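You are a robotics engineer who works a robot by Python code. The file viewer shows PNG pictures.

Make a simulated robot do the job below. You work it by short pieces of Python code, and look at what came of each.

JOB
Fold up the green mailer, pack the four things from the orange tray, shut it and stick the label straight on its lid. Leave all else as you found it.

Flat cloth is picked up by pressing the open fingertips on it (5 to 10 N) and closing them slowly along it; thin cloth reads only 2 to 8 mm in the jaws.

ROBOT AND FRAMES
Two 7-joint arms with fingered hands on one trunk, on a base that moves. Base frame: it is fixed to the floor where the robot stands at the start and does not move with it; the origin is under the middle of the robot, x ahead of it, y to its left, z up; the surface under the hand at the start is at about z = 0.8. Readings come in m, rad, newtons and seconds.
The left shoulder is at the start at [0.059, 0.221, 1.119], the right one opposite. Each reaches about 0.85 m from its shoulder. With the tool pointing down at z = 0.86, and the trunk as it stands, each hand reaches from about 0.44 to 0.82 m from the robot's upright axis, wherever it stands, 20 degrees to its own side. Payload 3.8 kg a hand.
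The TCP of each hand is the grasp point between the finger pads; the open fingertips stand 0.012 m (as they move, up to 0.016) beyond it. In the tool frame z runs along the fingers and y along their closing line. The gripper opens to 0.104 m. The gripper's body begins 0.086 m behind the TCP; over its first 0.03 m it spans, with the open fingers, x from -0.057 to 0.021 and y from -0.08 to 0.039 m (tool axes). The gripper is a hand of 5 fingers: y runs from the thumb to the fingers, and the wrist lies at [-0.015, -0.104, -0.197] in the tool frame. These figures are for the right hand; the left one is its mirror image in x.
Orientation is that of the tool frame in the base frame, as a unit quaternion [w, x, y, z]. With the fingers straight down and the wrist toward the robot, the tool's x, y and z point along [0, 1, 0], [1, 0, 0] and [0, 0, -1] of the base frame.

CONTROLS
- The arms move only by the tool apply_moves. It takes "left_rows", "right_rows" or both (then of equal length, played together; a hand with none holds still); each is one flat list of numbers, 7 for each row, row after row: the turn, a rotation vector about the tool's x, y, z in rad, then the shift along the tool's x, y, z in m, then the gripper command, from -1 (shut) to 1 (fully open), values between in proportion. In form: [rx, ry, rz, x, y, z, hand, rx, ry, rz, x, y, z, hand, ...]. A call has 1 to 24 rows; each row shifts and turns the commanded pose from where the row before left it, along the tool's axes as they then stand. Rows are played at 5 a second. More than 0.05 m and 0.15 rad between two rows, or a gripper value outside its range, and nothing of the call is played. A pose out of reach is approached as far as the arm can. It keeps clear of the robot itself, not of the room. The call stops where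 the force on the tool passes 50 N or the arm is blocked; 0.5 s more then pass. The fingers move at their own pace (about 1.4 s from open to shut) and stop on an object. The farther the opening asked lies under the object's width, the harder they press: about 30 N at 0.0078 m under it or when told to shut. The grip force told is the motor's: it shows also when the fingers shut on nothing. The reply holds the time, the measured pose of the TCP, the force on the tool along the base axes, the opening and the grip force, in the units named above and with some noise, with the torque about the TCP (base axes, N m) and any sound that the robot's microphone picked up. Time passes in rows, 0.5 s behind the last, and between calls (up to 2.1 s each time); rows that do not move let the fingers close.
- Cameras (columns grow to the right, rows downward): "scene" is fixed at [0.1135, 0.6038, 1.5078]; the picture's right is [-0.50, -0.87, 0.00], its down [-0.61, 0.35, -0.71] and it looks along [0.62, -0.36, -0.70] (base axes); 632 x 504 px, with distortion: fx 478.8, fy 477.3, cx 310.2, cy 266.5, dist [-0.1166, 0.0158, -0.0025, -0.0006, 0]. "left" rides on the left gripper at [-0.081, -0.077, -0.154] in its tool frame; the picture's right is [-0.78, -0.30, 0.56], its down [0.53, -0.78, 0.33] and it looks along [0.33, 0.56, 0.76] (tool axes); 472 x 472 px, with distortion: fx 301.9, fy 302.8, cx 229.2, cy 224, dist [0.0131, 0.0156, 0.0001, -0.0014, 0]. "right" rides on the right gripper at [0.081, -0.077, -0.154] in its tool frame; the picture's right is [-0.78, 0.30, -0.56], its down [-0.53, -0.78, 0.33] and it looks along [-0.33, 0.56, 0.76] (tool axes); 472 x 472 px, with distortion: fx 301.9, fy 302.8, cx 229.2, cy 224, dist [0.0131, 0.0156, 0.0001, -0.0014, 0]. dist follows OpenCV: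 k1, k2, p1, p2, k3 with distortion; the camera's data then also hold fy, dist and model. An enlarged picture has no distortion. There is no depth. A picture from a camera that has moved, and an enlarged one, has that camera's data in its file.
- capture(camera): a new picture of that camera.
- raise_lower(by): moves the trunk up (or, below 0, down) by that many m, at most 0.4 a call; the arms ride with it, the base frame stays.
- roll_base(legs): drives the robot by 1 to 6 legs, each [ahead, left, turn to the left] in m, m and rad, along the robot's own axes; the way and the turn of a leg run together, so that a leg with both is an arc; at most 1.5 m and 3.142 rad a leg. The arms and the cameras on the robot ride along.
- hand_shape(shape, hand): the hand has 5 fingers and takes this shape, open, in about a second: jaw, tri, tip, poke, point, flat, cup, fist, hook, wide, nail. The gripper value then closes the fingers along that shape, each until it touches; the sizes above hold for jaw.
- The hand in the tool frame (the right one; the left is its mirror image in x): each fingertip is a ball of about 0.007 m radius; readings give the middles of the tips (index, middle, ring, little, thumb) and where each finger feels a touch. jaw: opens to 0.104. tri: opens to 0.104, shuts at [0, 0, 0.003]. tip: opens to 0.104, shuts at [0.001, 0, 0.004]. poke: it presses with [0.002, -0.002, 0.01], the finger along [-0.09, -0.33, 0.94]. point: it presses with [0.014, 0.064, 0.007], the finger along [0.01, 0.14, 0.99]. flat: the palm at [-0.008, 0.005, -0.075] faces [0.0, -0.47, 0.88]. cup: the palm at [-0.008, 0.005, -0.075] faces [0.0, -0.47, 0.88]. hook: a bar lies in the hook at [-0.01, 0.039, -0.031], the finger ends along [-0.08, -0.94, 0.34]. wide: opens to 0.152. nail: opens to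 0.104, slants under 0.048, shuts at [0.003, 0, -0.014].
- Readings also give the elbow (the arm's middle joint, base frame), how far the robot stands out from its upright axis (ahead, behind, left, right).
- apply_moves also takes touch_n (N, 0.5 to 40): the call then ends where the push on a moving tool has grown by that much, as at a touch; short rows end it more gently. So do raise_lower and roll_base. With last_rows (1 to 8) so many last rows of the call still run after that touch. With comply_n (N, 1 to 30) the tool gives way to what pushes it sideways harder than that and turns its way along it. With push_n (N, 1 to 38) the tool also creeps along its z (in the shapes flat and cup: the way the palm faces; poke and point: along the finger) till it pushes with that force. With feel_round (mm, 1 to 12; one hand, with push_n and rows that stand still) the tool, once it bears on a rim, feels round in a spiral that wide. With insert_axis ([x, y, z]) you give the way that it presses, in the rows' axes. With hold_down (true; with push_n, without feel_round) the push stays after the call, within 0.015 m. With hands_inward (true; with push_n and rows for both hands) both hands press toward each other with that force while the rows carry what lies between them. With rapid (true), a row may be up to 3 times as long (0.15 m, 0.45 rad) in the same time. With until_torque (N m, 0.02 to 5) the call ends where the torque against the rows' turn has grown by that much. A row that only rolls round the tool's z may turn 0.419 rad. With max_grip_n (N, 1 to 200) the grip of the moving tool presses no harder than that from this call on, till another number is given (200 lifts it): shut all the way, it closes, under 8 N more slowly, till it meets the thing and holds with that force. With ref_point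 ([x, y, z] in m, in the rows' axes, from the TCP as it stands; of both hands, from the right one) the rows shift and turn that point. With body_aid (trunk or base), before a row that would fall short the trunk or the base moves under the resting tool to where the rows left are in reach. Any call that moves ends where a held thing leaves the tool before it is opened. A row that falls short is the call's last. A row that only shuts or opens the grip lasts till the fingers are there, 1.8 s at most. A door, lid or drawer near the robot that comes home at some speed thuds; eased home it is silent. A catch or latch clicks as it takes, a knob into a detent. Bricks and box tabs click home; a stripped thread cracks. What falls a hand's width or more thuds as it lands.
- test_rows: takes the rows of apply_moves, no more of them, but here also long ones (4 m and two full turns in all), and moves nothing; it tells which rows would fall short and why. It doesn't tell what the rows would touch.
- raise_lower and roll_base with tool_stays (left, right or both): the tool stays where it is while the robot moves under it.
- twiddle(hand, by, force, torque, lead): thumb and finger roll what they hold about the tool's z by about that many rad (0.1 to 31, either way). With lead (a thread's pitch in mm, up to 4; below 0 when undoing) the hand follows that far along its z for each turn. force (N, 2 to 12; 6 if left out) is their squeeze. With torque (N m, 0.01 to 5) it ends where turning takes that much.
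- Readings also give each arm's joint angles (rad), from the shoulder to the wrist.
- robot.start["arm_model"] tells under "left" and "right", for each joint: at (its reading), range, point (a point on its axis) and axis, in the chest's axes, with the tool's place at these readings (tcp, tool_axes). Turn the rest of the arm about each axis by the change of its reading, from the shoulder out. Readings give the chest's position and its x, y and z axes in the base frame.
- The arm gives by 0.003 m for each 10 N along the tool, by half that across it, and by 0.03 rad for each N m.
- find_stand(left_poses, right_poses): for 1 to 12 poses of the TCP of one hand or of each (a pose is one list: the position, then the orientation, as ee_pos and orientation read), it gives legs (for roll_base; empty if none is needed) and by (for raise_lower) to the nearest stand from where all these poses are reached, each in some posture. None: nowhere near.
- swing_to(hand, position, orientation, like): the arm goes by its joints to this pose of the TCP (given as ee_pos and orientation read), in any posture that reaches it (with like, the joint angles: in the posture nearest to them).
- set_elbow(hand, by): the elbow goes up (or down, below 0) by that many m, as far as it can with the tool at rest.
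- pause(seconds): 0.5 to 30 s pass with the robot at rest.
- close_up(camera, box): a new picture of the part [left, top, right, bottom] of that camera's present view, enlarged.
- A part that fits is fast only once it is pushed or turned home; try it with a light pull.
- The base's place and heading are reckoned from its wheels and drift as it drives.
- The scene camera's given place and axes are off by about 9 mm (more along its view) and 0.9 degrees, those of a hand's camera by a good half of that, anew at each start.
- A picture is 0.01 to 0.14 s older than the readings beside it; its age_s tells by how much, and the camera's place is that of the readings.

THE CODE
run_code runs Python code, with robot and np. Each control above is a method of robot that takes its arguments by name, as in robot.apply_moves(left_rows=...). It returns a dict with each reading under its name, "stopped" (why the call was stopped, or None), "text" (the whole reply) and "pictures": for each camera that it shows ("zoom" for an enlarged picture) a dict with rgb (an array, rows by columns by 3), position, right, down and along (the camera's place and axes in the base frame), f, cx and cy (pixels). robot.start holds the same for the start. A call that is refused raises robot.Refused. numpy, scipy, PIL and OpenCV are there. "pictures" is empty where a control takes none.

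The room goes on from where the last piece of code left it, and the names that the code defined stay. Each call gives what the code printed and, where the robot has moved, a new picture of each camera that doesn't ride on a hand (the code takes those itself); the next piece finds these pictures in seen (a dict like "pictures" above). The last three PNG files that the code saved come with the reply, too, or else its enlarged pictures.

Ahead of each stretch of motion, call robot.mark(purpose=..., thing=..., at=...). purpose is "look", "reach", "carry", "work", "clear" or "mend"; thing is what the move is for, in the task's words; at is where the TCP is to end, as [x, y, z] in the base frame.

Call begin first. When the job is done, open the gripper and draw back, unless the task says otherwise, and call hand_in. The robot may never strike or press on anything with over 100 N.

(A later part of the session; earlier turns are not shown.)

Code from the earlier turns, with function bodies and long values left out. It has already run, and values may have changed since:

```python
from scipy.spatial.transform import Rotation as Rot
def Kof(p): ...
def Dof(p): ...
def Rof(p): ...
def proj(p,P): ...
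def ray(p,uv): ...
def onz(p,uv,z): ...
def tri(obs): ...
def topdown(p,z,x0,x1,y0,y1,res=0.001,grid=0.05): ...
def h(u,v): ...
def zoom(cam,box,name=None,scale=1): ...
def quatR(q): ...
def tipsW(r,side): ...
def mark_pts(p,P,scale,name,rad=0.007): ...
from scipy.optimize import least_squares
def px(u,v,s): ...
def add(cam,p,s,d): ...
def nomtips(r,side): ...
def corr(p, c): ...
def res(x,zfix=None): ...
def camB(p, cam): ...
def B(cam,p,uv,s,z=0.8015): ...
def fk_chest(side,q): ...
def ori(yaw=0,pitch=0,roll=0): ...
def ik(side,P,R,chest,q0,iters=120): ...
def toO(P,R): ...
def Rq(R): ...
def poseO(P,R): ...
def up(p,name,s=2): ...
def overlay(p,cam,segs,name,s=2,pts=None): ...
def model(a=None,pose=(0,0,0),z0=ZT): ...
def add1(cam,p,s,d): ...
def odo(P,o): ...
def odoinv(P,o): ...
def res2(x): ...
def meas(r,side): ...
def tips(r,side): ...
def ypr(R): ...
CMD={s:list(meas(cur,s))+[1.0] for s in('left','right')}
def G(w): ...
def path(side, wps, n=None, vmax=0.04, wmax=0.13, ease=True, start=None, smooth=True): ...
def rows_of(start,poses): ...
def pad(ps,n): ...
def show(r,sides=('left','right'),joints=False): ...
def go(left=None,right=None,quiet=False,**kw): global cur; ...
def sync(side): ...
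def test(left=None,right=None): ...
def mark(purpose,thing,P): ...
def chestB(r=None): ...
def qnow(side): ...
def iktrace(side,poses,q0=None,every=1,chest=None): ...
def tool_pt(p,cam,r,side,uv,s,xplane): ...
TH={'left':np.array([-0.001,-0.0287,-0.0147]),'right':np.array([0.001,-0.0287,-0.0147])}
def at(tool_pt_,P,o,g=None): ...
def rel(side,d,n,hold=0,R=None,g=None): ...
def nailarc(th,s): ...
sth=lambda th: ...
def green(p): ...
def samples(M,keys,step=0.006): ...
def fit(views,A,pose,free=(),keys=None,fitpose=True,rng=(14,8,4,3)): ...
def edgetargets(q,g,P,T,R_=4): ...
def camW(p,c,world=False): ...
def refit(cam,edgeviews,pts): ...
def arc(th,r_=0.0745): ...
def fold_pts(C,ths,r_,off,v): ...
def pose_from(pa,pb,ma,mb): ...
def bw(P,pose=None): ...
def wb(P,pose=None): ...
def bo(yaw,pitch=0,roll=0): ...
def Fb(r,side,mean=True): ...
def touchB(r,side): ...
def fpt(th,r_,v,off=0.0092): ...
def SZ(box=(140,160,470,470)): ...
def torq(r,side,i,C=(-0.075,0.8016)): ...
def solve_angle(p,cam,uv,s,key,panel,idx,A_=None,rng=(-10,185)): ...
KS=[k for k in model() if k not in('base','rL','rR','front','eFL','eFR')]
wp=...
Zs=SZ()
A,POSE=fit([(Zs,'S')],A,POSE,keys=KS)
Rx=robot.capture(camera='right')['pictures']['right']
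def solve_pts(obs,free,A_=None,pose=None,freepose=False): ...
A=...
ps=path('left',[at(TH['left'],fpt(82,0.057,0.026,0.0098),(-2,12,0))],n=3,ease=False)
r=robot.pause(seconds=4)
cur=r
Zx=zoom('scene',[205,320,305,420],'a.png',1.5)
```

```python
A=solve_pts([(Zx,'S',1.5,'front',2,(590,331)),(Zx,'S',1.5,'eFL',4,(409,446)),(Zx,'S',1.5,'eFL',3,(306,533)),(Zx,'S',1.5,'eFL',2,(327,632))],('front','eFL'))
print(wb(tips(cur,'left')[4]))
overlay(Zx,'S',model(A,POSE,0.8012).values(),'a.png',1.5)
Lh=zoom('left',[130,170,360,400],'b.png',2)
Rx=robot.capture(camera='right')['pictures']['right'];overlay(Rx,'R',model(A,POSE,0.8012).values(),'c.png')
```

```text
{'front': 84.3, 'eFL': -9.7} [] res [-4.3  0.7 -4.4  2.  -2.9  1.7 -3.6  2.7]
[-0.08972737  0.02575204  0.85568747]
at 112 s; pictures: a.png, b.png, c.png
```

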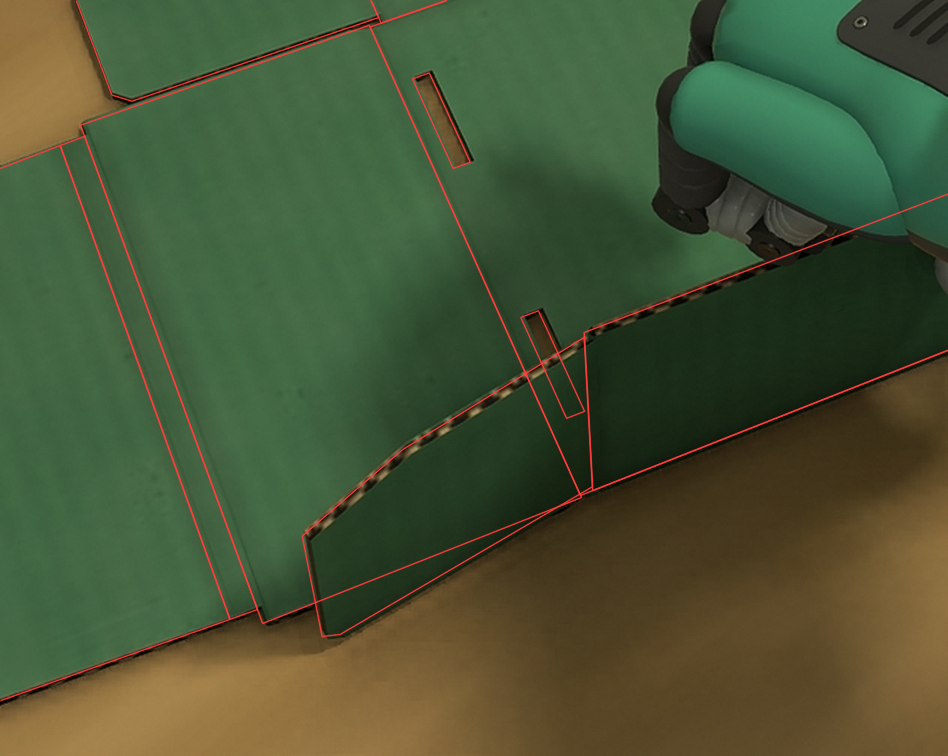

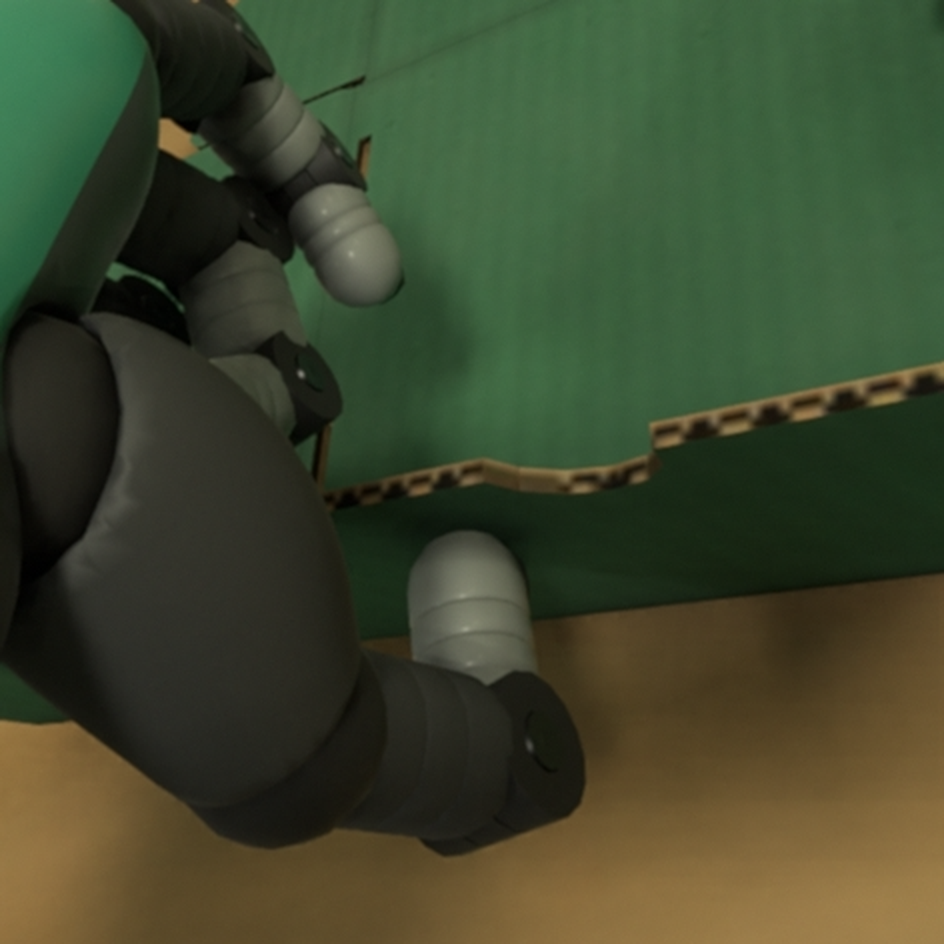

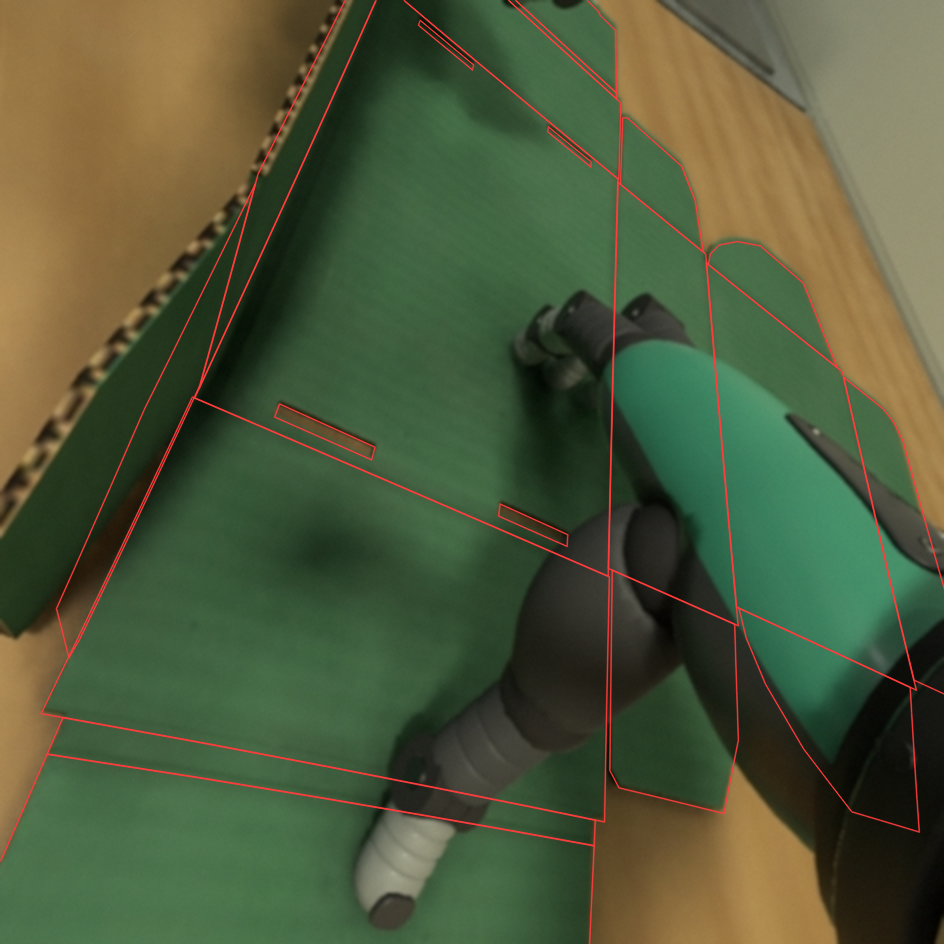

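```python
sync('left');sync('right')
PN=np.array([-0.001,0,-0.0145])
def bat(tp,P,o,g=None): return at(tp,bw(P),bo(*o),g)
pl=path('left',[bat(PN,(-0.0795,0.032,0.856),(0,6,0),G(0.02))],n=6)
pl+=path('left',[bat(PN,(-0.0825,0.032,0.856),(0,6,0),-1)],n=3,start=pl[-1],ease=False)
P0=CMD['right'][0]
pr=path('right',[(P0+np.array([0.005,-0.01,0.05]),None,None),(bw((0.12,-0.25,0.885)),bo(86,4,0),None),(bw((0.185,-0.325,0.875)),bo(88,5,0),None)])
n=max(len(pl),len(pr));test(pl,pr)
mark('reach','green mailer front wall and lid wing',pl[-1][0])
r=go(pl,pr,max_grip_n=10);print(r['left_fingertips'],touchB(r,'left'))
r=robot.hand_shape(shape='flat',hand='right');cur=r;print(r['right_fingertips']);sync('right');print(np.round([wb(t) for t in tips(r,'right')],3))
Zx=zoom('scene',[330,130,500,290],'a.png',1.5)
Rx=robot.capture(camera='right')['pictures']['right'];up(Rx,'b.png')
```

```text
every row is in reach
left fingertips at the last pose, as now bent (base frame): [[0.525, 0.378, 0.858], [0.491, 0.391, 0.888], [0.489, 0.407, 0.896], [0.488, 0.418, 0.903], [0.47, 0.381, 0.854]]
right fingertips at the last pose, as now bent (base frame): [[0.74, 0.08, 0.886], [0.757, 0.08, 0.884], [0.774, 0.077, 0.887], [0.79, 0.068, 0.907], [0.726, -0.085, 0.875]]
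t 114.2 stopped: None
left P [-91.5  64.2 841.7] ypr [-21.5   6.3  -0.1] dP [ 0.8 -1.   0.1] F [-0.6  0.3  2.2] w 0.0063 gf 10.3 
right P [  24.6 -367.4  864.5] ypr [66.9  4.4  0.8] dP [  0.5  -2.  -10.5] F [-0.1  0.3  0.6] w 0.1517 gf 0.1 
  | left_touch: [[-0.0002, 0.0, -0.0114], [0.0095, -0.0029, -0.0329], -, -, [-0.0026, -0.0047, -0.0182]]
  | left joints allow a turn about the tool's z of: [4.014, -1.222]
  | right joints allow a turn about the tool's z of: [4.189, -1.047]
[[-0.0044, 0.0055, -0.0157], [0.009, -0.003, -0.0584], [0.0251, -0.0038, -0.066], [0.0372, -0.0058, -0.0707], [-0.0029, -0.0105, -0.0168]] [[-81.1, 32.2, 853.0], [-86.3, 42.0, 874.1], None, None, [-86.5, 29.8, 859.3]]
[[0.0119, 0.0954, -0.0252], [-0.0103, 0.1063, -0.0194], [-0.0318, 0.0958, -0.0218], [-0.0548, 0.0763, -0.0377], [0.0558, 0.0494, -0.0457]]
[[ 0.177 -0.233  0.897]
 [ 0.2   -0.223  0.891]
 [ 0.221 -0.234  0.893]
 [ 0.244 -0.255  0.907]
 [ 0.132 -0.279  0.914]]
at 115 s; pictures: scene, a.png, b.png
```

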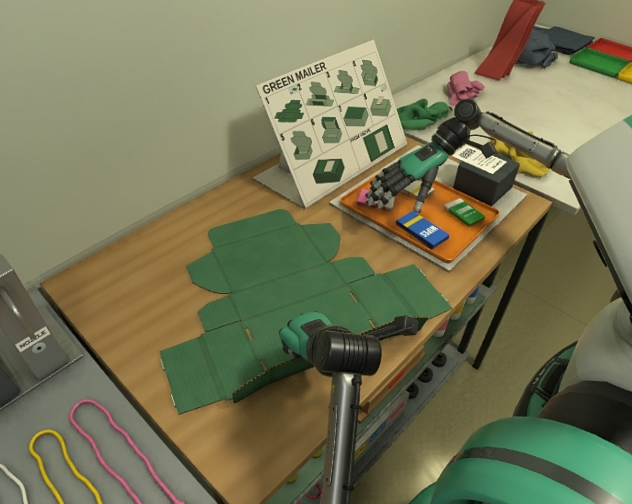

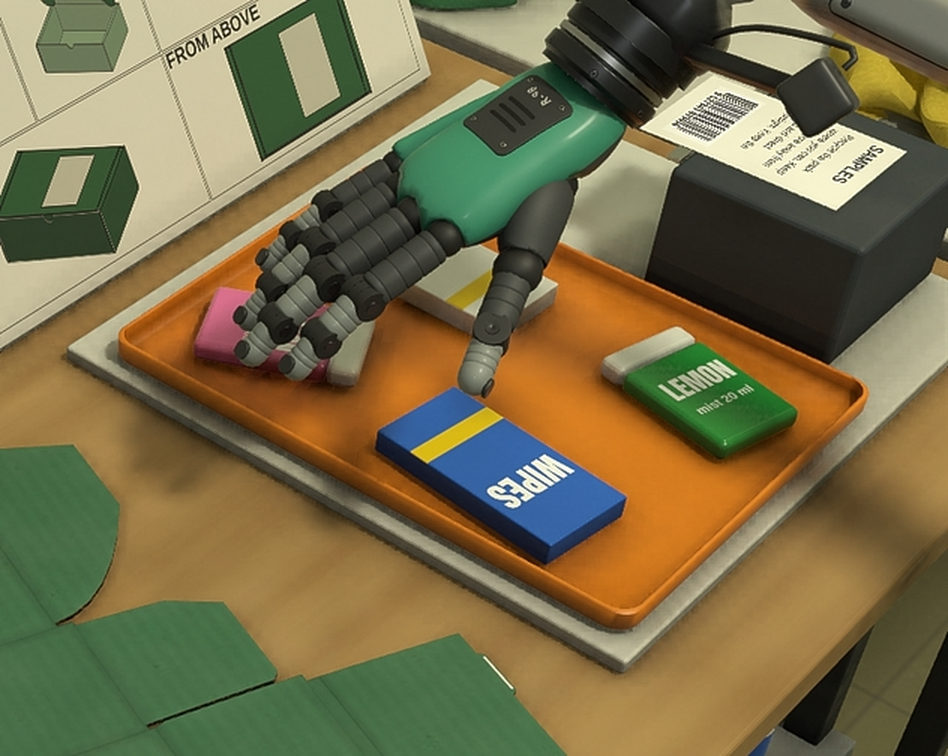

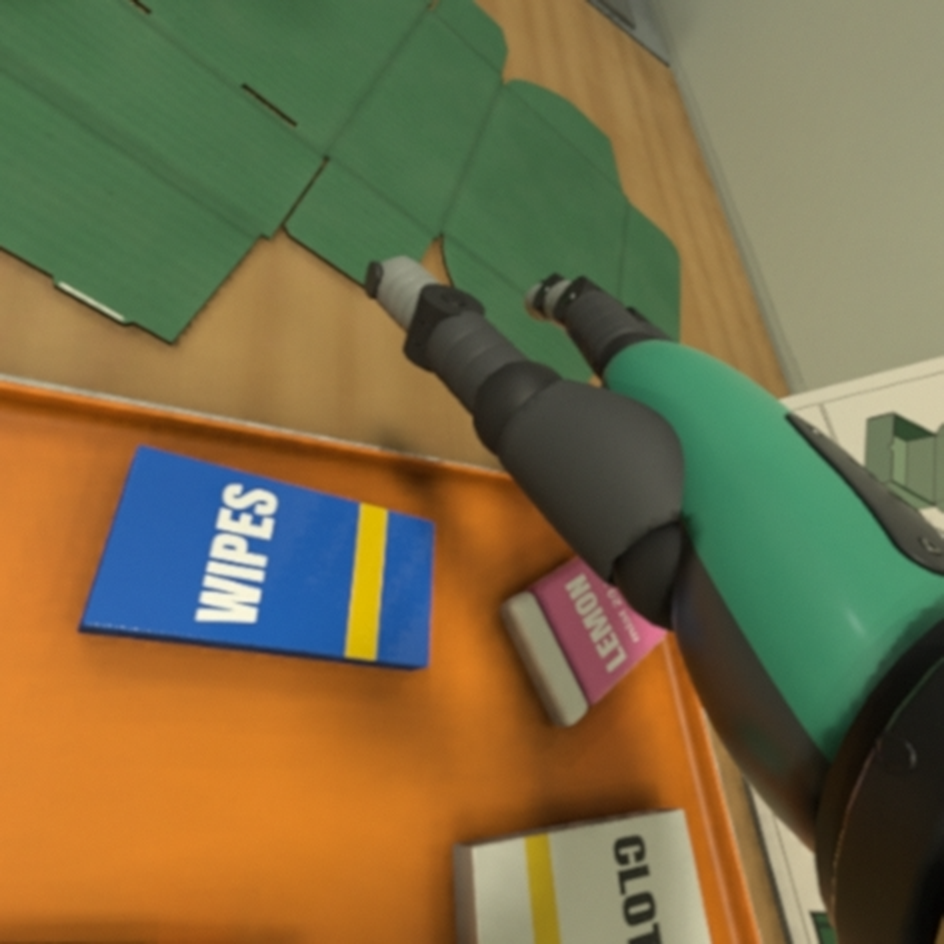

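```python
sync('left')
POSE0=POSE;d=bw((-0.030,0,0));POSE=(d[0],d[1],POSE0[2])
IF=np.array([0.0119,0.0954,-0.0252])
pl=path('left',[bat(PN,(-0.0825+0.017,0.032,0.856+0.088),(0,-6,0))],n=9)
pr=path('right',[bat(IF,(0.200,-0.215,0.85),(90,9,0)),bat(IF,(0.203,-0.194,0.8145),(90,12,0))],n=9)
test(pl,pr);mark('work','green mailer',pl[-1][0])
r=go(pl,pr);print(np.round([wb(t) for t in tips(r,'right')],3))
Zs=SZ();up(Zs,'a.png',1.5)
Rx=robot.capture(camera='right')['pictures']['right'];up(Rx,'b.png')
```

```text
every row is in reach
left fingertips at the last pose, as now bent (base frame): [[0.491, 0.377, 0.944], [0.489, 0.39, 0.987], [0.489, 0.406, 0.995], [0.489, 0.418, 1.0], [0.477, 0.379, 0.945]]
right fingertips at the last pose, as now bent (base frame): [[0.735, 0.134, 0.814], [0.758, 0.143, 0.811], [0.779, 0.131, 0.812], [0.799, 0.106, 0.822], [0.689, 0.087, 0.825]]
t 118.0 stopped: None
left P [-106.8   70.6  927.3] ypr [-21.6  -6.4  -0. ] dP [ 0.4 -0.5 -2.3] F [ 0.6  0.  -0.1] w 0.0022 gf 9.8 
right P [  42.8 -325.8  768.3] ypr [68.5 12.1 -0.2] dP [ 3.1 -0.4 -1.7] F [ 0.1 -0.  -0.2] w 0.0957 gf 0.0 
  | left_touch: [[-0.0011, -0.0005, -0.01], -, -, -, [-0.0027, -0.0034, -0.0167]]
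  | left joints allow a turn about the tool's z of: [3.665, -2.618]
  | right joints allow a turn about the tool's z of: [4.189, -0.698]
[[ 0.206 -0.193  0.813]
 [ 0.228 -0.182  0.81 ]
 [ 0.251 -0.191  0.812]
 [ 0.273 -0.215  0.819]
 [ 0.178 -0.235  0.827]]
at 118 s; pictures: scene, a.png, b.png
```

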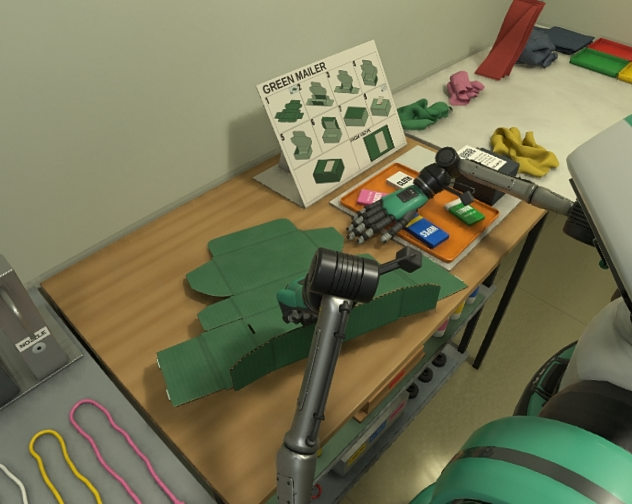

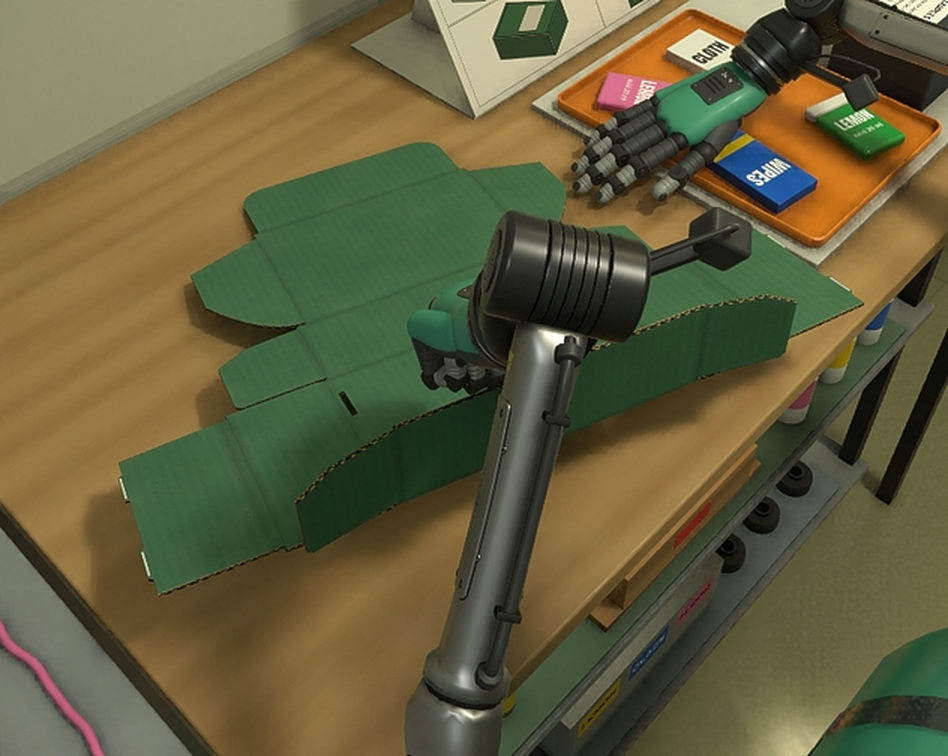

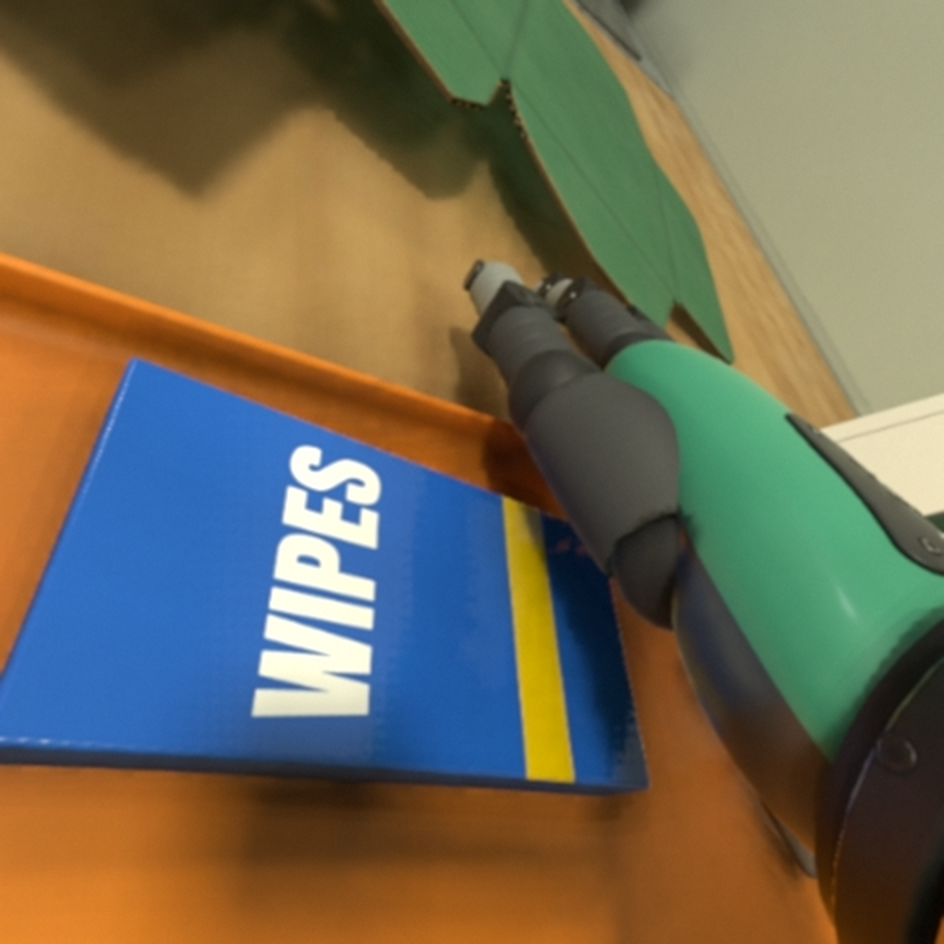

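```python
def T2(*obs):
    X,e=tri([(camB(p,c),px(*uv,s)) for p,c,s,uv in obs]);return np.round(wb(X)*1000,1),np.round(np.abs(e).max(),1)
print('wR1',T2((Zs,'S',1.5,(541,163)),(Rx,'R',2,(630,308))))
print('wR2',T2((Zs,'S',1.5,(565,192)),(Rx,'R',2,(531,152))))
print('eBR2',T2((Zs,'S',1.5,(625,225)),(Rx,'R',2,(449,98))))
print('lidFR',T2((Zs,'S',1.5,(467,168)),(Rx,'R',2,(670,303))))
print(cur['right_fingertips'])
print(wb(onz(camB(Zs,'S'),px(416,143,1.5),0.802)[0]),wb(onz(camB(Zs,'S'),px(256,190,1.5),0.802)[0]))
```

```text
wR1 (array([ 254. , -155.7,  822. ]), np.float64(7.0))
wR2 (array([ 182.9, -146. ,  841.3]), np.float64(13.1))
eBR2 (array([ 139. , -177.8,  838.8]), np.float64(0.2))
lidFR (array([293.4, -95.5, 811.8]), np.float64(1.8))
[[0.0119, 0.0954, -0.0252], [-0.0099, 0.1059, -0.0195], [-0.0331, 0.0977, -0.0235], [-0.0556, 0.0752, -0.0358], [0.0397, 0.0571, -0.0476]]
[ 0.36326981 -0.07038103  0.802     ] [0.36138745 0.09461967 0.802     ]
at 118 s; pictures: none, as the robot has not moved
```

```python
sync('left');sync('right')
pr=path('right',[bat(IF,(0.192,-0.182,0.8135),(90,12,2)),bat(IF,(0.190,-0.155,0.8135),(90,13,2)),bat(IF,(0.192,-0.135,0.824),(90,14,0))],n=7)
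pl=[CMD['left']]*5+path('left',[bat(PN,(-0.0825+0.007,0.032,0.8575),(0,-2,0))],n=9)
test(pl,pr);mark('reach','green mailer back wall',pr[-1][0])
r=go(pl,pr);print(touchB(r,'right'))
Zs=SZ();up(Zs,'a.png',1.5)
Rx=robot.capture(camera='right')['pictures']['right'];up(Rx,'b.png')
```

```text
every row is in reach
left fingertips at the last pose, as now bent (base frame): [[0.481, 0.378, 0.859], [0.475, 0.391, 0.903], [0.475, 0.407, 0.91], [0.474, 0.42, 0.915], [0.466, 0.38, 0.86]]
right fingertips at the last pose, as now bent (base frame): [[0.726, 0.193, 0.826], [0.749, 0.202, 0.823], [0.771, 0.191, 0.825], [0.791, 0.165, 0.831], [0.695, 0.153, 0.838]]
t 121.3 stopped: None
left P [-115.3   73.7  844.4] ypr [-21.7  -2.1   0.2] dP [ 0.3 -0.7  1.4] F [-0.2 -0.1  1.5] w 0.0022 gf 10.1 
right P [  51.  -264.6  777.5] ypr [68.3 13.9  0.3] dP [-0.7  0.3  1. ] F [-0.   0.2  0.1] w 0.0957 gf 0.0 
  | left_touch: [[-0.0059, 0.0004, -0.0081], -, -, -, [-0.0015, -0.004, -0.0163]]
  | right_touch: [-, [-0.0119, 0.1092, -0.0251], -, -, -]
  | left joints allow a turn about the tool's z of: [4.014, -0.524]
  | right joints allow a turn about the tool's z of: [4.189, -1.047]
[None, [215.7, -121.5, 828.0], None, None, None]
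at 121 s; pictures: scene, a.png, b.png
```

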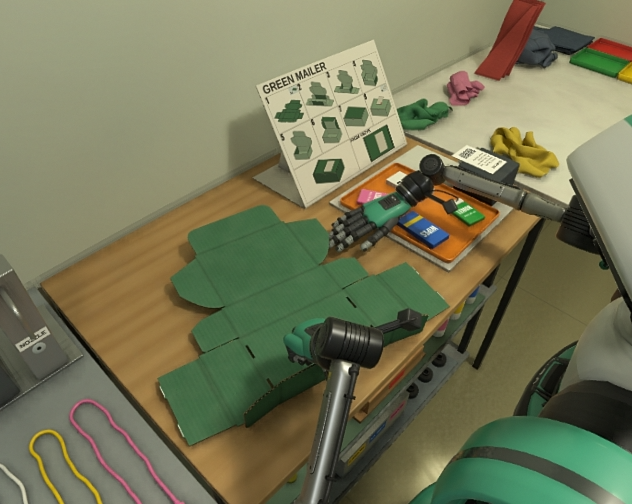

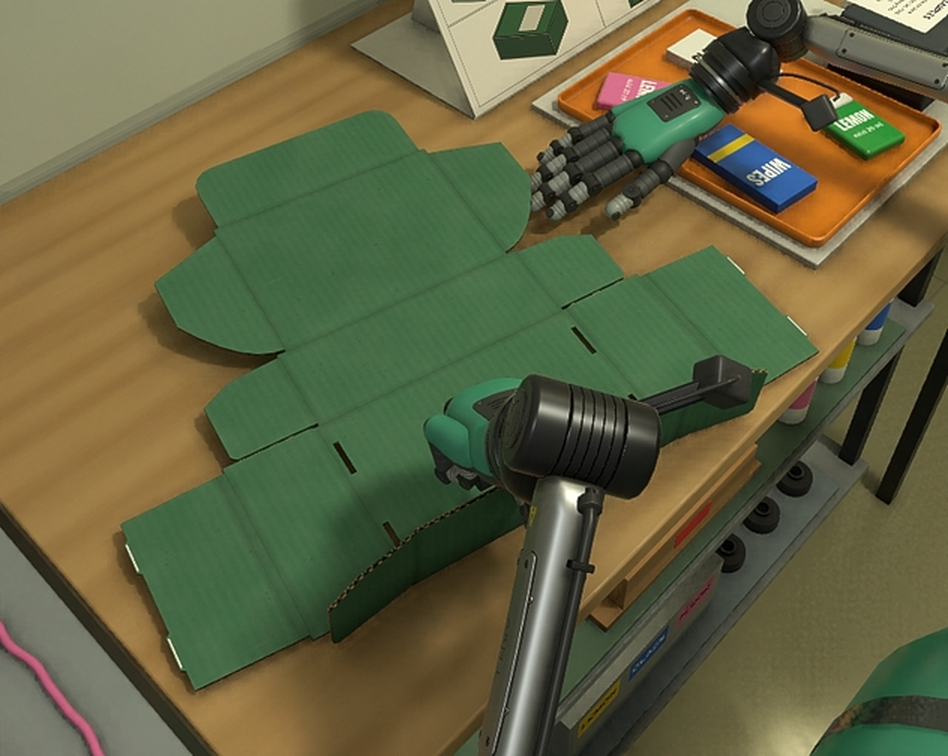

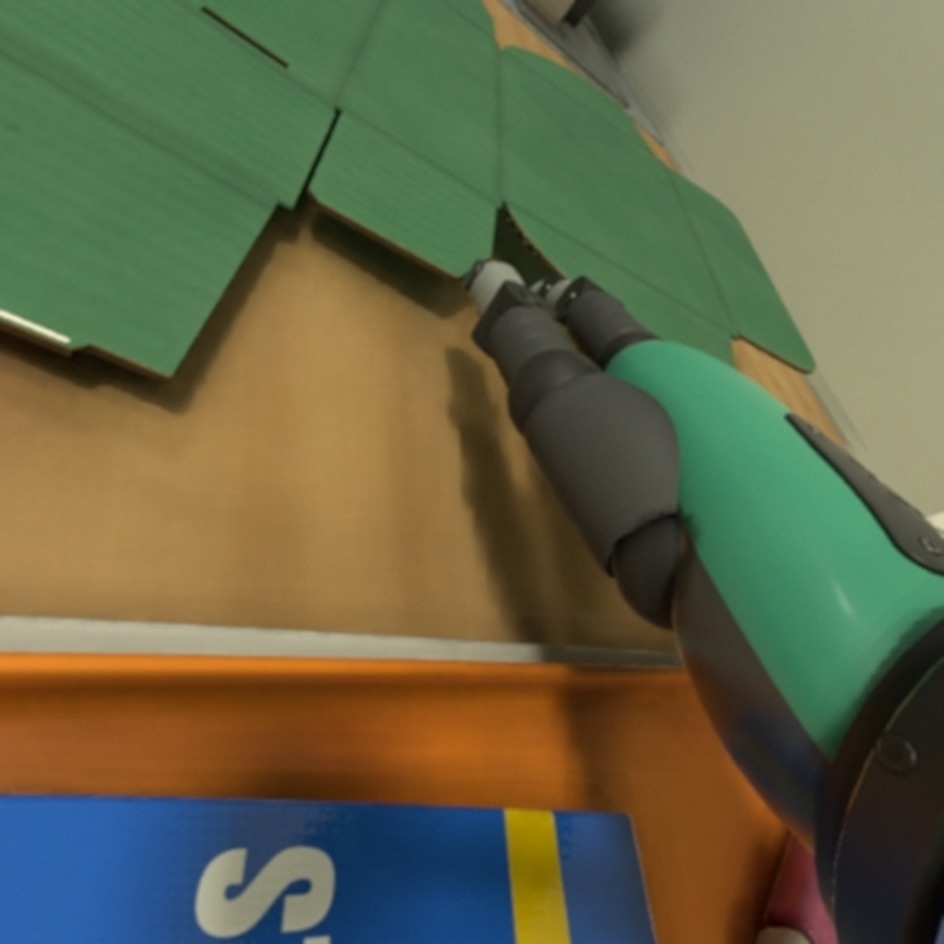

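```python
def tiltmodel(a,pose,tilt,z0=0.8016):
    M=model(a,(0,0,0),0);Rt=Rot.from_euler('y',-tilt,degrees=True);c=np.array([-0.075,0,0])
    return {k:bw(Rt.apply(P-c)+c+np.array([0,0,z0]),pose) for k,P in M.items()}
obs=[(Zs,'S',1.5,'iL',1,(196,688)),(Zs,'S',1.5,'iL',10,(121,524)),(Zs,'S',1.5,'iR',10,(711,246)),(Zs,'S',1.5,'iR',1,(817,351)),(Zs,'S',1.5,'wL',5,(156,283)),(Zs,'S',1.5,'wR',5,(500,142)),(Rx,'R',2,'iR',10,(171,375)),(Rx,'R',2,'sR',2,(291,206)),(Zs,'S',1.5,'lid',1,(419,148))]
def rs(x):
    M=tiltmodel(dict(back=x[4]),x[:3],x[3]);return np.concatenate([proj(camB(p,c),M[k][i])[0]-px(*uv,s) for p,c,s,k,i,uv in obs])
s_=least_squares(rs,list(POSE)+[5,0],x_scale=[.001,.001,.3,.3,.3]);print(np.round(s_.x,4),np.round(s_.fun,1))
POSE=tuple(s_.x[:3]);print(np.round([wb(t) for t in tips(cur,'right')],3),wb(tips(cur,'left')[[0,4]]))
print(np.round(model({},POSE)['iR'][1],3),np.round(model({},POSE)['iL'][[1,10]],3))
```

```text
Traceback (most recent call last):
  File "code56", line 8, in <module>
    s_=least_squares(rs,list(POSE)+[5,0],x_scale=[.001,.001,.3,.3,.3]);print(np.round(s_.x,4),np.round(s_.fun,1))
  File "code56", line 7, in rs
    M=tiltmodel(dict(back=x[4]),x[:3],x[3]);return np.concatenate([proj(camB(p,c),M[k][i])[0]-px(*uv,s) for p,c,s,k,i,uv in obs])
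  File "code56", line 4, in tiltmodel
    return {k:bw(Rt.apply(P-c)+c+np.array([0,0,z0]),pose) for k,P in M.items()}
              ~~^^^^^^^^^^^^^^^^^^^^^^^^^^^^^^^^^^^^^^^^^
  File "code43", line 3, in bw
    pose=pose or POSE;return Rot.from_euler('z',pose[2],degrees=True).apply(np.array(P,float))+np.array([pose[0],pose[1],0])
         ^^^^^^^^^^^^
ValueError: The truth value of an array with more than one element is ambiguous. Use a.any() or a.all()
at 121 s; pictures: none, as the robot has not moved
```

```python
def rs(x):
    M=tiltmodel(dict(back=x[4]),tuple(x[:3]),x[3]);return np.concatenate([proj(camB(p,c),M[k][i])[0]-px(*uv,s) for p,c,s,k,i,uv in obs])
s_=least_squares(rs,list(POSE)+[5,0],x_scale=[.001,.001,.3,.3,.3]);print(np.round(s_.x,4),np.round(s_.fun,1))
POSE=tuple(s_.x[:3]);print(np.round([wb(t) for t in tips(cur,'right')],3),wb(tips(cur,'left')[[0,4]]))
print(np.round(model({},POSE)['iR'][1],3),np.round(model({},POSE)['iL'][[1,10]],3))
```

```text
[ -0.0476   0.022  -14.2532   5.5052   0.2929] [-1.3  2.6 -1.2 -0.2  0.8 -2.6  0.3  0.2 -1.8 -1.  -0.8  1.6 -0.8  1.5
  1.  -0.4  2.7 -0.2]
[[ 0.166 -0.166  0.825]
 [ 0.189 -0.158  0.821]
 [ 0.211 -0.17   0.825]
 [ 0.23  -0.197  0.83 ]
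 [ 0.133 -0.205  0.838]] [[-0.07259604  0.02910492  0.85936489]
 [-0.08691678  0.03188388  0.86070805]]
[-0.181 -0.224  0.802] [[-0.047  0.302  0.802]
 [ 0.086  0.268  0.802]]
at 121 s; pictures: none, as the robot has not moved
```

```python
MF=np.array([-0.0100,0.1060,-0.0195])
mark('work','green mailer (hold down)',CMD['left'][0])
r=go(rel('left',(0,0,-0.0035),2))
pr=path('right',[bat(MF,(0.196,-0.150,0.8215),(84,15,0)),bat(MF,(0.207,-0.136,0.833),(87,20,0)),bat(MF,(0.213,-0.121,0.843),(90,23,0))],n=8)
test(None,pr);mark('reach','green mailer back wall',pr[-1][0])
r=go(None,pr);print(touchB(r,'right'))
Zs=SZ();up(Zs,'a.png',1.5)
```

```text
t 122.0 stopped: None
left P [-115.4   74.3  843.4] ypr [-21.8  -2.    0.2] dP [ 0.2 -0.   3.9] F [0.2 0.5 5.4] w 0.0024 gf 10.0 
  | left_touch: [[-0.0064, 0.0015, -0.01], -, -, -, [-0.003, -0.0033, -0.0157]]
  | right_touch: [-, [-0.0131, 0.1089, -0.0251], -, -, -]
  | left joints allow a turn about the tool's z of: [3.84, -0.524]
every row is in reach
right fingertips at the last pose, as now bent (base frame): [[0.75, 0.228, 0.846], [0.773, 0.239, 0.844], [0.794, 0.23, 0.842], [0.818, 0.207, 0.848], [0.724, 0.182, 0.851]]
t 123.8 stopped: None
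right P [  95.9 -232.5  784.4] ypr [75.7 23.1  0.2] dP [-1.3 -0.1  0.8] F [-0.2 -0.4 -0.4] w 0.0957 gf 0.0 
  | left_touch: [[-0.0079, 0.0011, -0.0087], -, -, -, [-0.0031, -0.0051, -0.016]]
  | right_touch: [-, [-0.013, 0.1025, -0.0361], -, -, -]
  | right joints allow a turn about the tool's z of: [3.665, -0.175]
[None, [215.1, -131.3, 857.8], None, None, None]
at 124 s; pictures: scene, a.png
```

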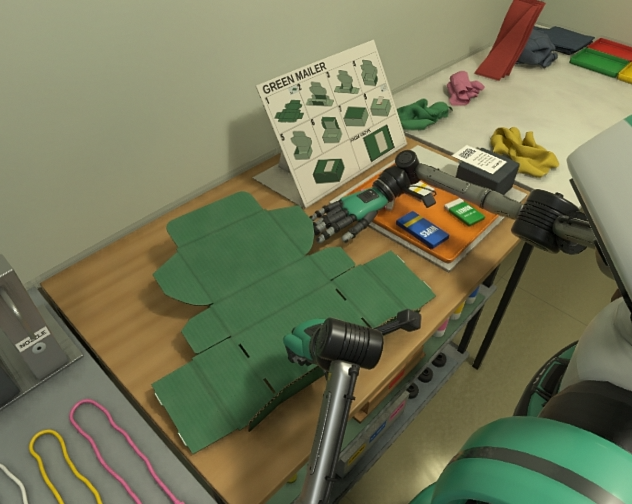

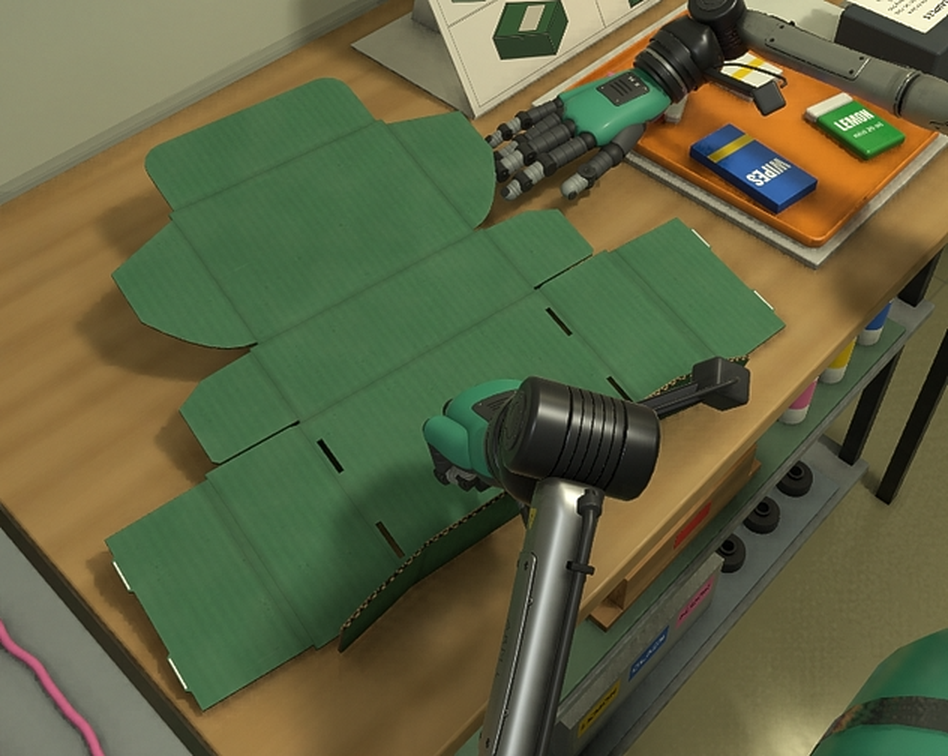

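```python
obs=[(Zs,'S',1.5,'iL',1,(204,709)),(Zs,'S',1.5,'iL',10,(105,539)),(Zs,'S',1.5,'iR',10,(677,218)),(Zs,'S',1.5,'iR',1,(785,326)),(Zs,'S',1.5,'wL',5,(112,273)),(Zs,'S',1.5,'wR',5,(459,110)),(Zs,'S',1.5,'lid',1,(378,120)),(Zs,'S',1.5,'base',2,(298,424))]
s_=least_squares(rs,list(POSE)+[9,0],x_scale=[.001,.001,.3,.3,.3]);print(np.round(s_.x,4),np.round(s_.fun,1))
POSE=tuple(s_.x[:3]);print(np.round([wb(t) for t in tips(cur,'right')],3),wb(tips(cur,'left')[[0,4]]))
IO=np.array([0.0,0.0578,0.0035])
sync('left')
pl=path('left',[bat(PN,(-0.072,0.032,0.864),(-10,-4,0),0.3),bat(IO,(-0.006,0.036,0.850),(-6,-6,0),1.0),bat(IO,(-0.010,0.040,0.822),(-6,-6,0),1.0)],n=8)
test(pl)
```

```text
[-0.0353  0.0264 -8.9169 10.0637  3.4993] [-0.9  0.6  0.6  1.  -0.4 -1.   0.3 -1.4 -0.  -0.1 -0.4  2.2  2.1 -1.6
 -0.9 -0.5]
[[ 0.165 -0.157  0.845]
 [ 0.189 -0.146  0.847]
 [ 0.209 -0.16   0.841]
 [ 0.23  -0.186  0.847]
 [ 0.134 -0.198  0.851]] [[-0.08141201  0.03005231  0.85748217]
 [-0.09674134  0.03310386  0.85701369]]
every row is in reach
left fingertips at the last pose, as now bent (base frame): [[0.5, 0.393, 0.844], [0.497, 0.406, 0.888], [0.495, 0.422, 0.895], [0.493, 0.434, 0.901], [0.484, 0.392, 0.844]]
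at 124 s; pictures: scene
```

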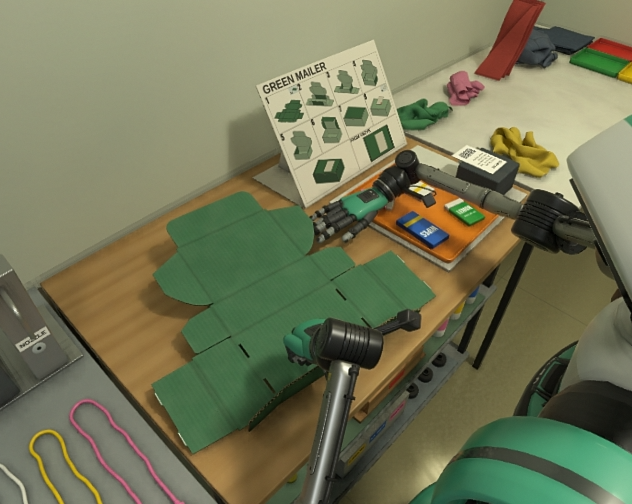

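```python
pl=[[CMD['left'][0]+np.array([0,0,0.003]),CMD['left'][1],-0.4],[CMD['left'][0]+np.array([0.002,0,0.005]),CMD['left'][1],0.1]]
pl+=path('left',[bat(PN,(-0.074,0.033,0.866),(-10,-4,0),0.7),bat(IO,(-0.006,0.036,0.850),(-6,-6,0),1.0),bat(IO,(-0.010,0.040,0.8125),(-6,-6,0),1.0)],n=9,start=pl[-1])
mark('work','green mailer (hold down)',pl[-1][0])
r=go(pl,max_grip_n=200);print(touchB(r,'left'),touchB(r,'right'),Fb(r,'right'))
r=go([CMD['left']]*5,push_n=20,hold_down=True);print(touchB(r,'left'),touchB(r,'right'),Fb(r,'right'))
Zs=SZ();up(Zs,'a.png',1.5)
```

```text
t 126.5 stopped: None
left P [-93.7  82.3 820. ] ypr [-14.9  -5.9  -0.3] dP [ 0.4  0.1 -2. ] F [ 0.   0.1 -0.2] w 0.0935 gf 0.1 
  | left joints allow a turn about the tool's z of: [3.84, -0.524]
None None [ 0.28  0.57 -0.3 ]
t 127.9 stopped: None
left P [-95.6  79.9 812.4] ypr [-14.9  -3.6  -0.2] dP [-1.4 -2.2 -9.6] F [-2.6  2.  17. ] w 0.1024 gf 0.1 
  | left_mean force: [-2.19, 0.1, 11.26]
  | left_still pressing with: 20
  | left_touch: [[0.0006, 0.0593, 0.0059], -, -, -, -]
  | right_mean force: [-0.12, 0.07, 0.04]
  | left joints allow a turn about the tool's z of: [3.84, -0.698]
[[-9.3, 38.0, 802.7], None, None, None, None] None [-0.11  0.09  0.04]
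at 128 s; pictures: scene, a.png
```

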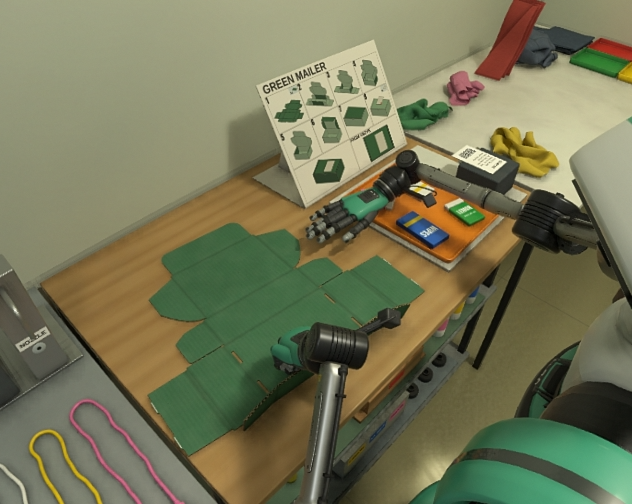

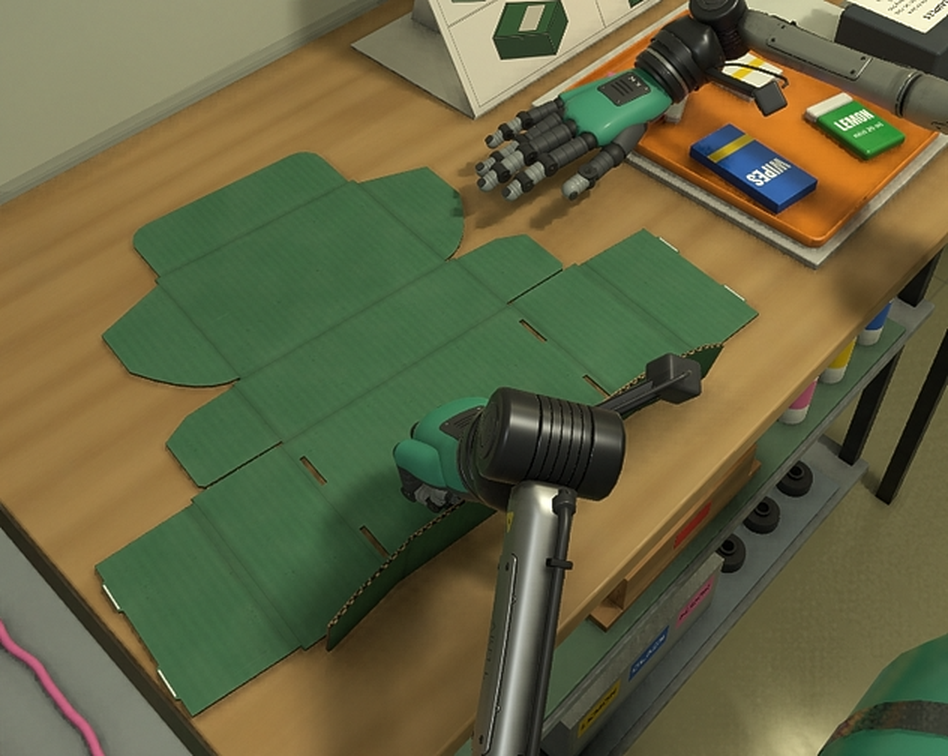

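```python
A=dict(front=80,eFL=-10,eFR=-10)
pL=onz(camB(Zs,'S'),px(193,714,1.5),0.8015)[0];pR=onz(camB(Zs,'S'),px(757,313,1.5),0.8015)[0]
POSE=pose_from(pL,pR,(-0.0685,0.2712),(-0.0685,-0.2712))
A,POSE=fit([(Zs,'S')],A,POSE,keys=KS)
A=solve_pts([(Zs,'S',1.5,'eFL',3,(329,622)),(Zs,'S',1.5,'eFR',3,(722,345)),(Zs,'S',1.5,'eFL',2,(327,647))],('front',))
overlay(Zs,'S',model(A,POSE).values(),'a.png',1.5)
print(wb(tips(cur,'left')[[0,4]]),np.round([wb(t) for t in tips(cur,'right')],3))
```

```text
pose [-22.1  35.3] -6.57 {} n [257] med 0.49
{'front': 79.4} [] res [-1.7  2.  -0.5 -1.3 -0.5  2.6]
[[-0.02064908  0.02933046  0.80700677]
 [-0.13609737  0.04474511  0.81443786]] [[ 0.145 -0.174  0.847]
 [ 0.169 -0.166  0.846]
 [ 0.188 -0.179  0.844]
 [ 0.209 -0.206  0.849]
 [ 0.112 -0.214  0.853]]
at 128 s; pictures: a.png
```

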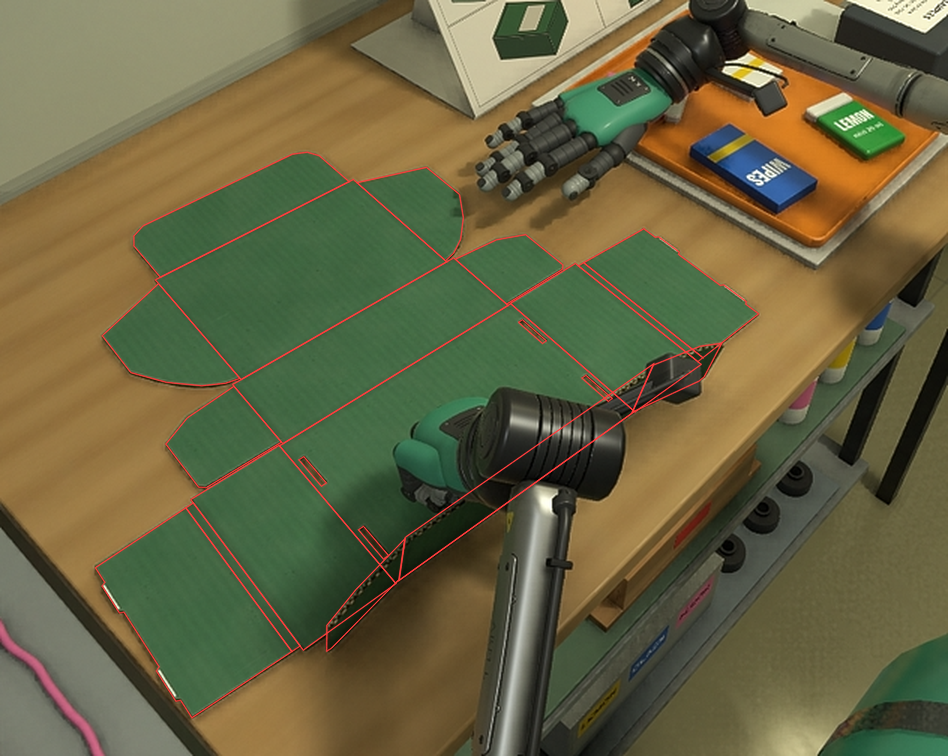

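```python
def lift_off(side,d=(0,0,0.03),n=3,g=None):
    # leave a contact by a relative move, then take the measured pose as the command
    r=go(**{side:rel(side,d,n,g=g)},quiet=True);sync(side);return r
sync('left');sync('right')
mark('mend','green mailer',bat(PN,(-0.0865,-0.085,0.861),(0,4,0))[0])
lift_off('left',(0,0,0.034))
pl=path('left',[bat(PN,(-0.078,-0.02,0.856),(-2,0,0),0.6),bat(PN,(-0.0865,-0.085,0.861),(0,4,0),G(0.02))],n=7)
pl+=path('left',[(None,None,-1)],n=2,start=pl[-1],ease=False)+[]
pr=path('right',[bat(IF,(0.165,-0.225,0.83),(80,18,0))],n=9)
test(pl,pr)
r=go(pl,pr,max_grip_n=10);print(touchB(r,'left'))
```

```text
every row is in reach
left fingertips at the last pose, as now bent (base frame): [[0.565, 0.286, 0.848], [0.498, 0.283, 0.893], [0.491, 0.299, 0.902], [0.488, 0.309, 0.908], [0.449, 0.266, 0.84]]
right fingertips at the last pose, as now bent (base frame): [[0.779, 0.181, 0.829], [0.802, 0.192, 0.827], [0.823, 0.182, 0.825], [0.846, 0.157, 0.833], [0.751, 0.137, 0.838]]
t 131.4 stopped: None
left P [-116.   -38.   846.1] ypr [-6.7  3.9  0.3] dP [ 0.7  0.4 -0.4] F [ 1.3  0.5 -0.4] w 0.0088 gf 0.2 
right P [ 105.9 -290.1  774.6] ypr [73.1 18.3 -0.3] dP [ 2.  -0.1 -2. ] F [ 0.4 -0.1 -0.2] w 0.0957 gf 0.0 
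  | left joints allow a turn about the tool's z of: [4.363, -0.349]
  | right joints allow a turn about the tool's z of: [3.491, 0.0]
None
at 132 s; pictures: scene
```

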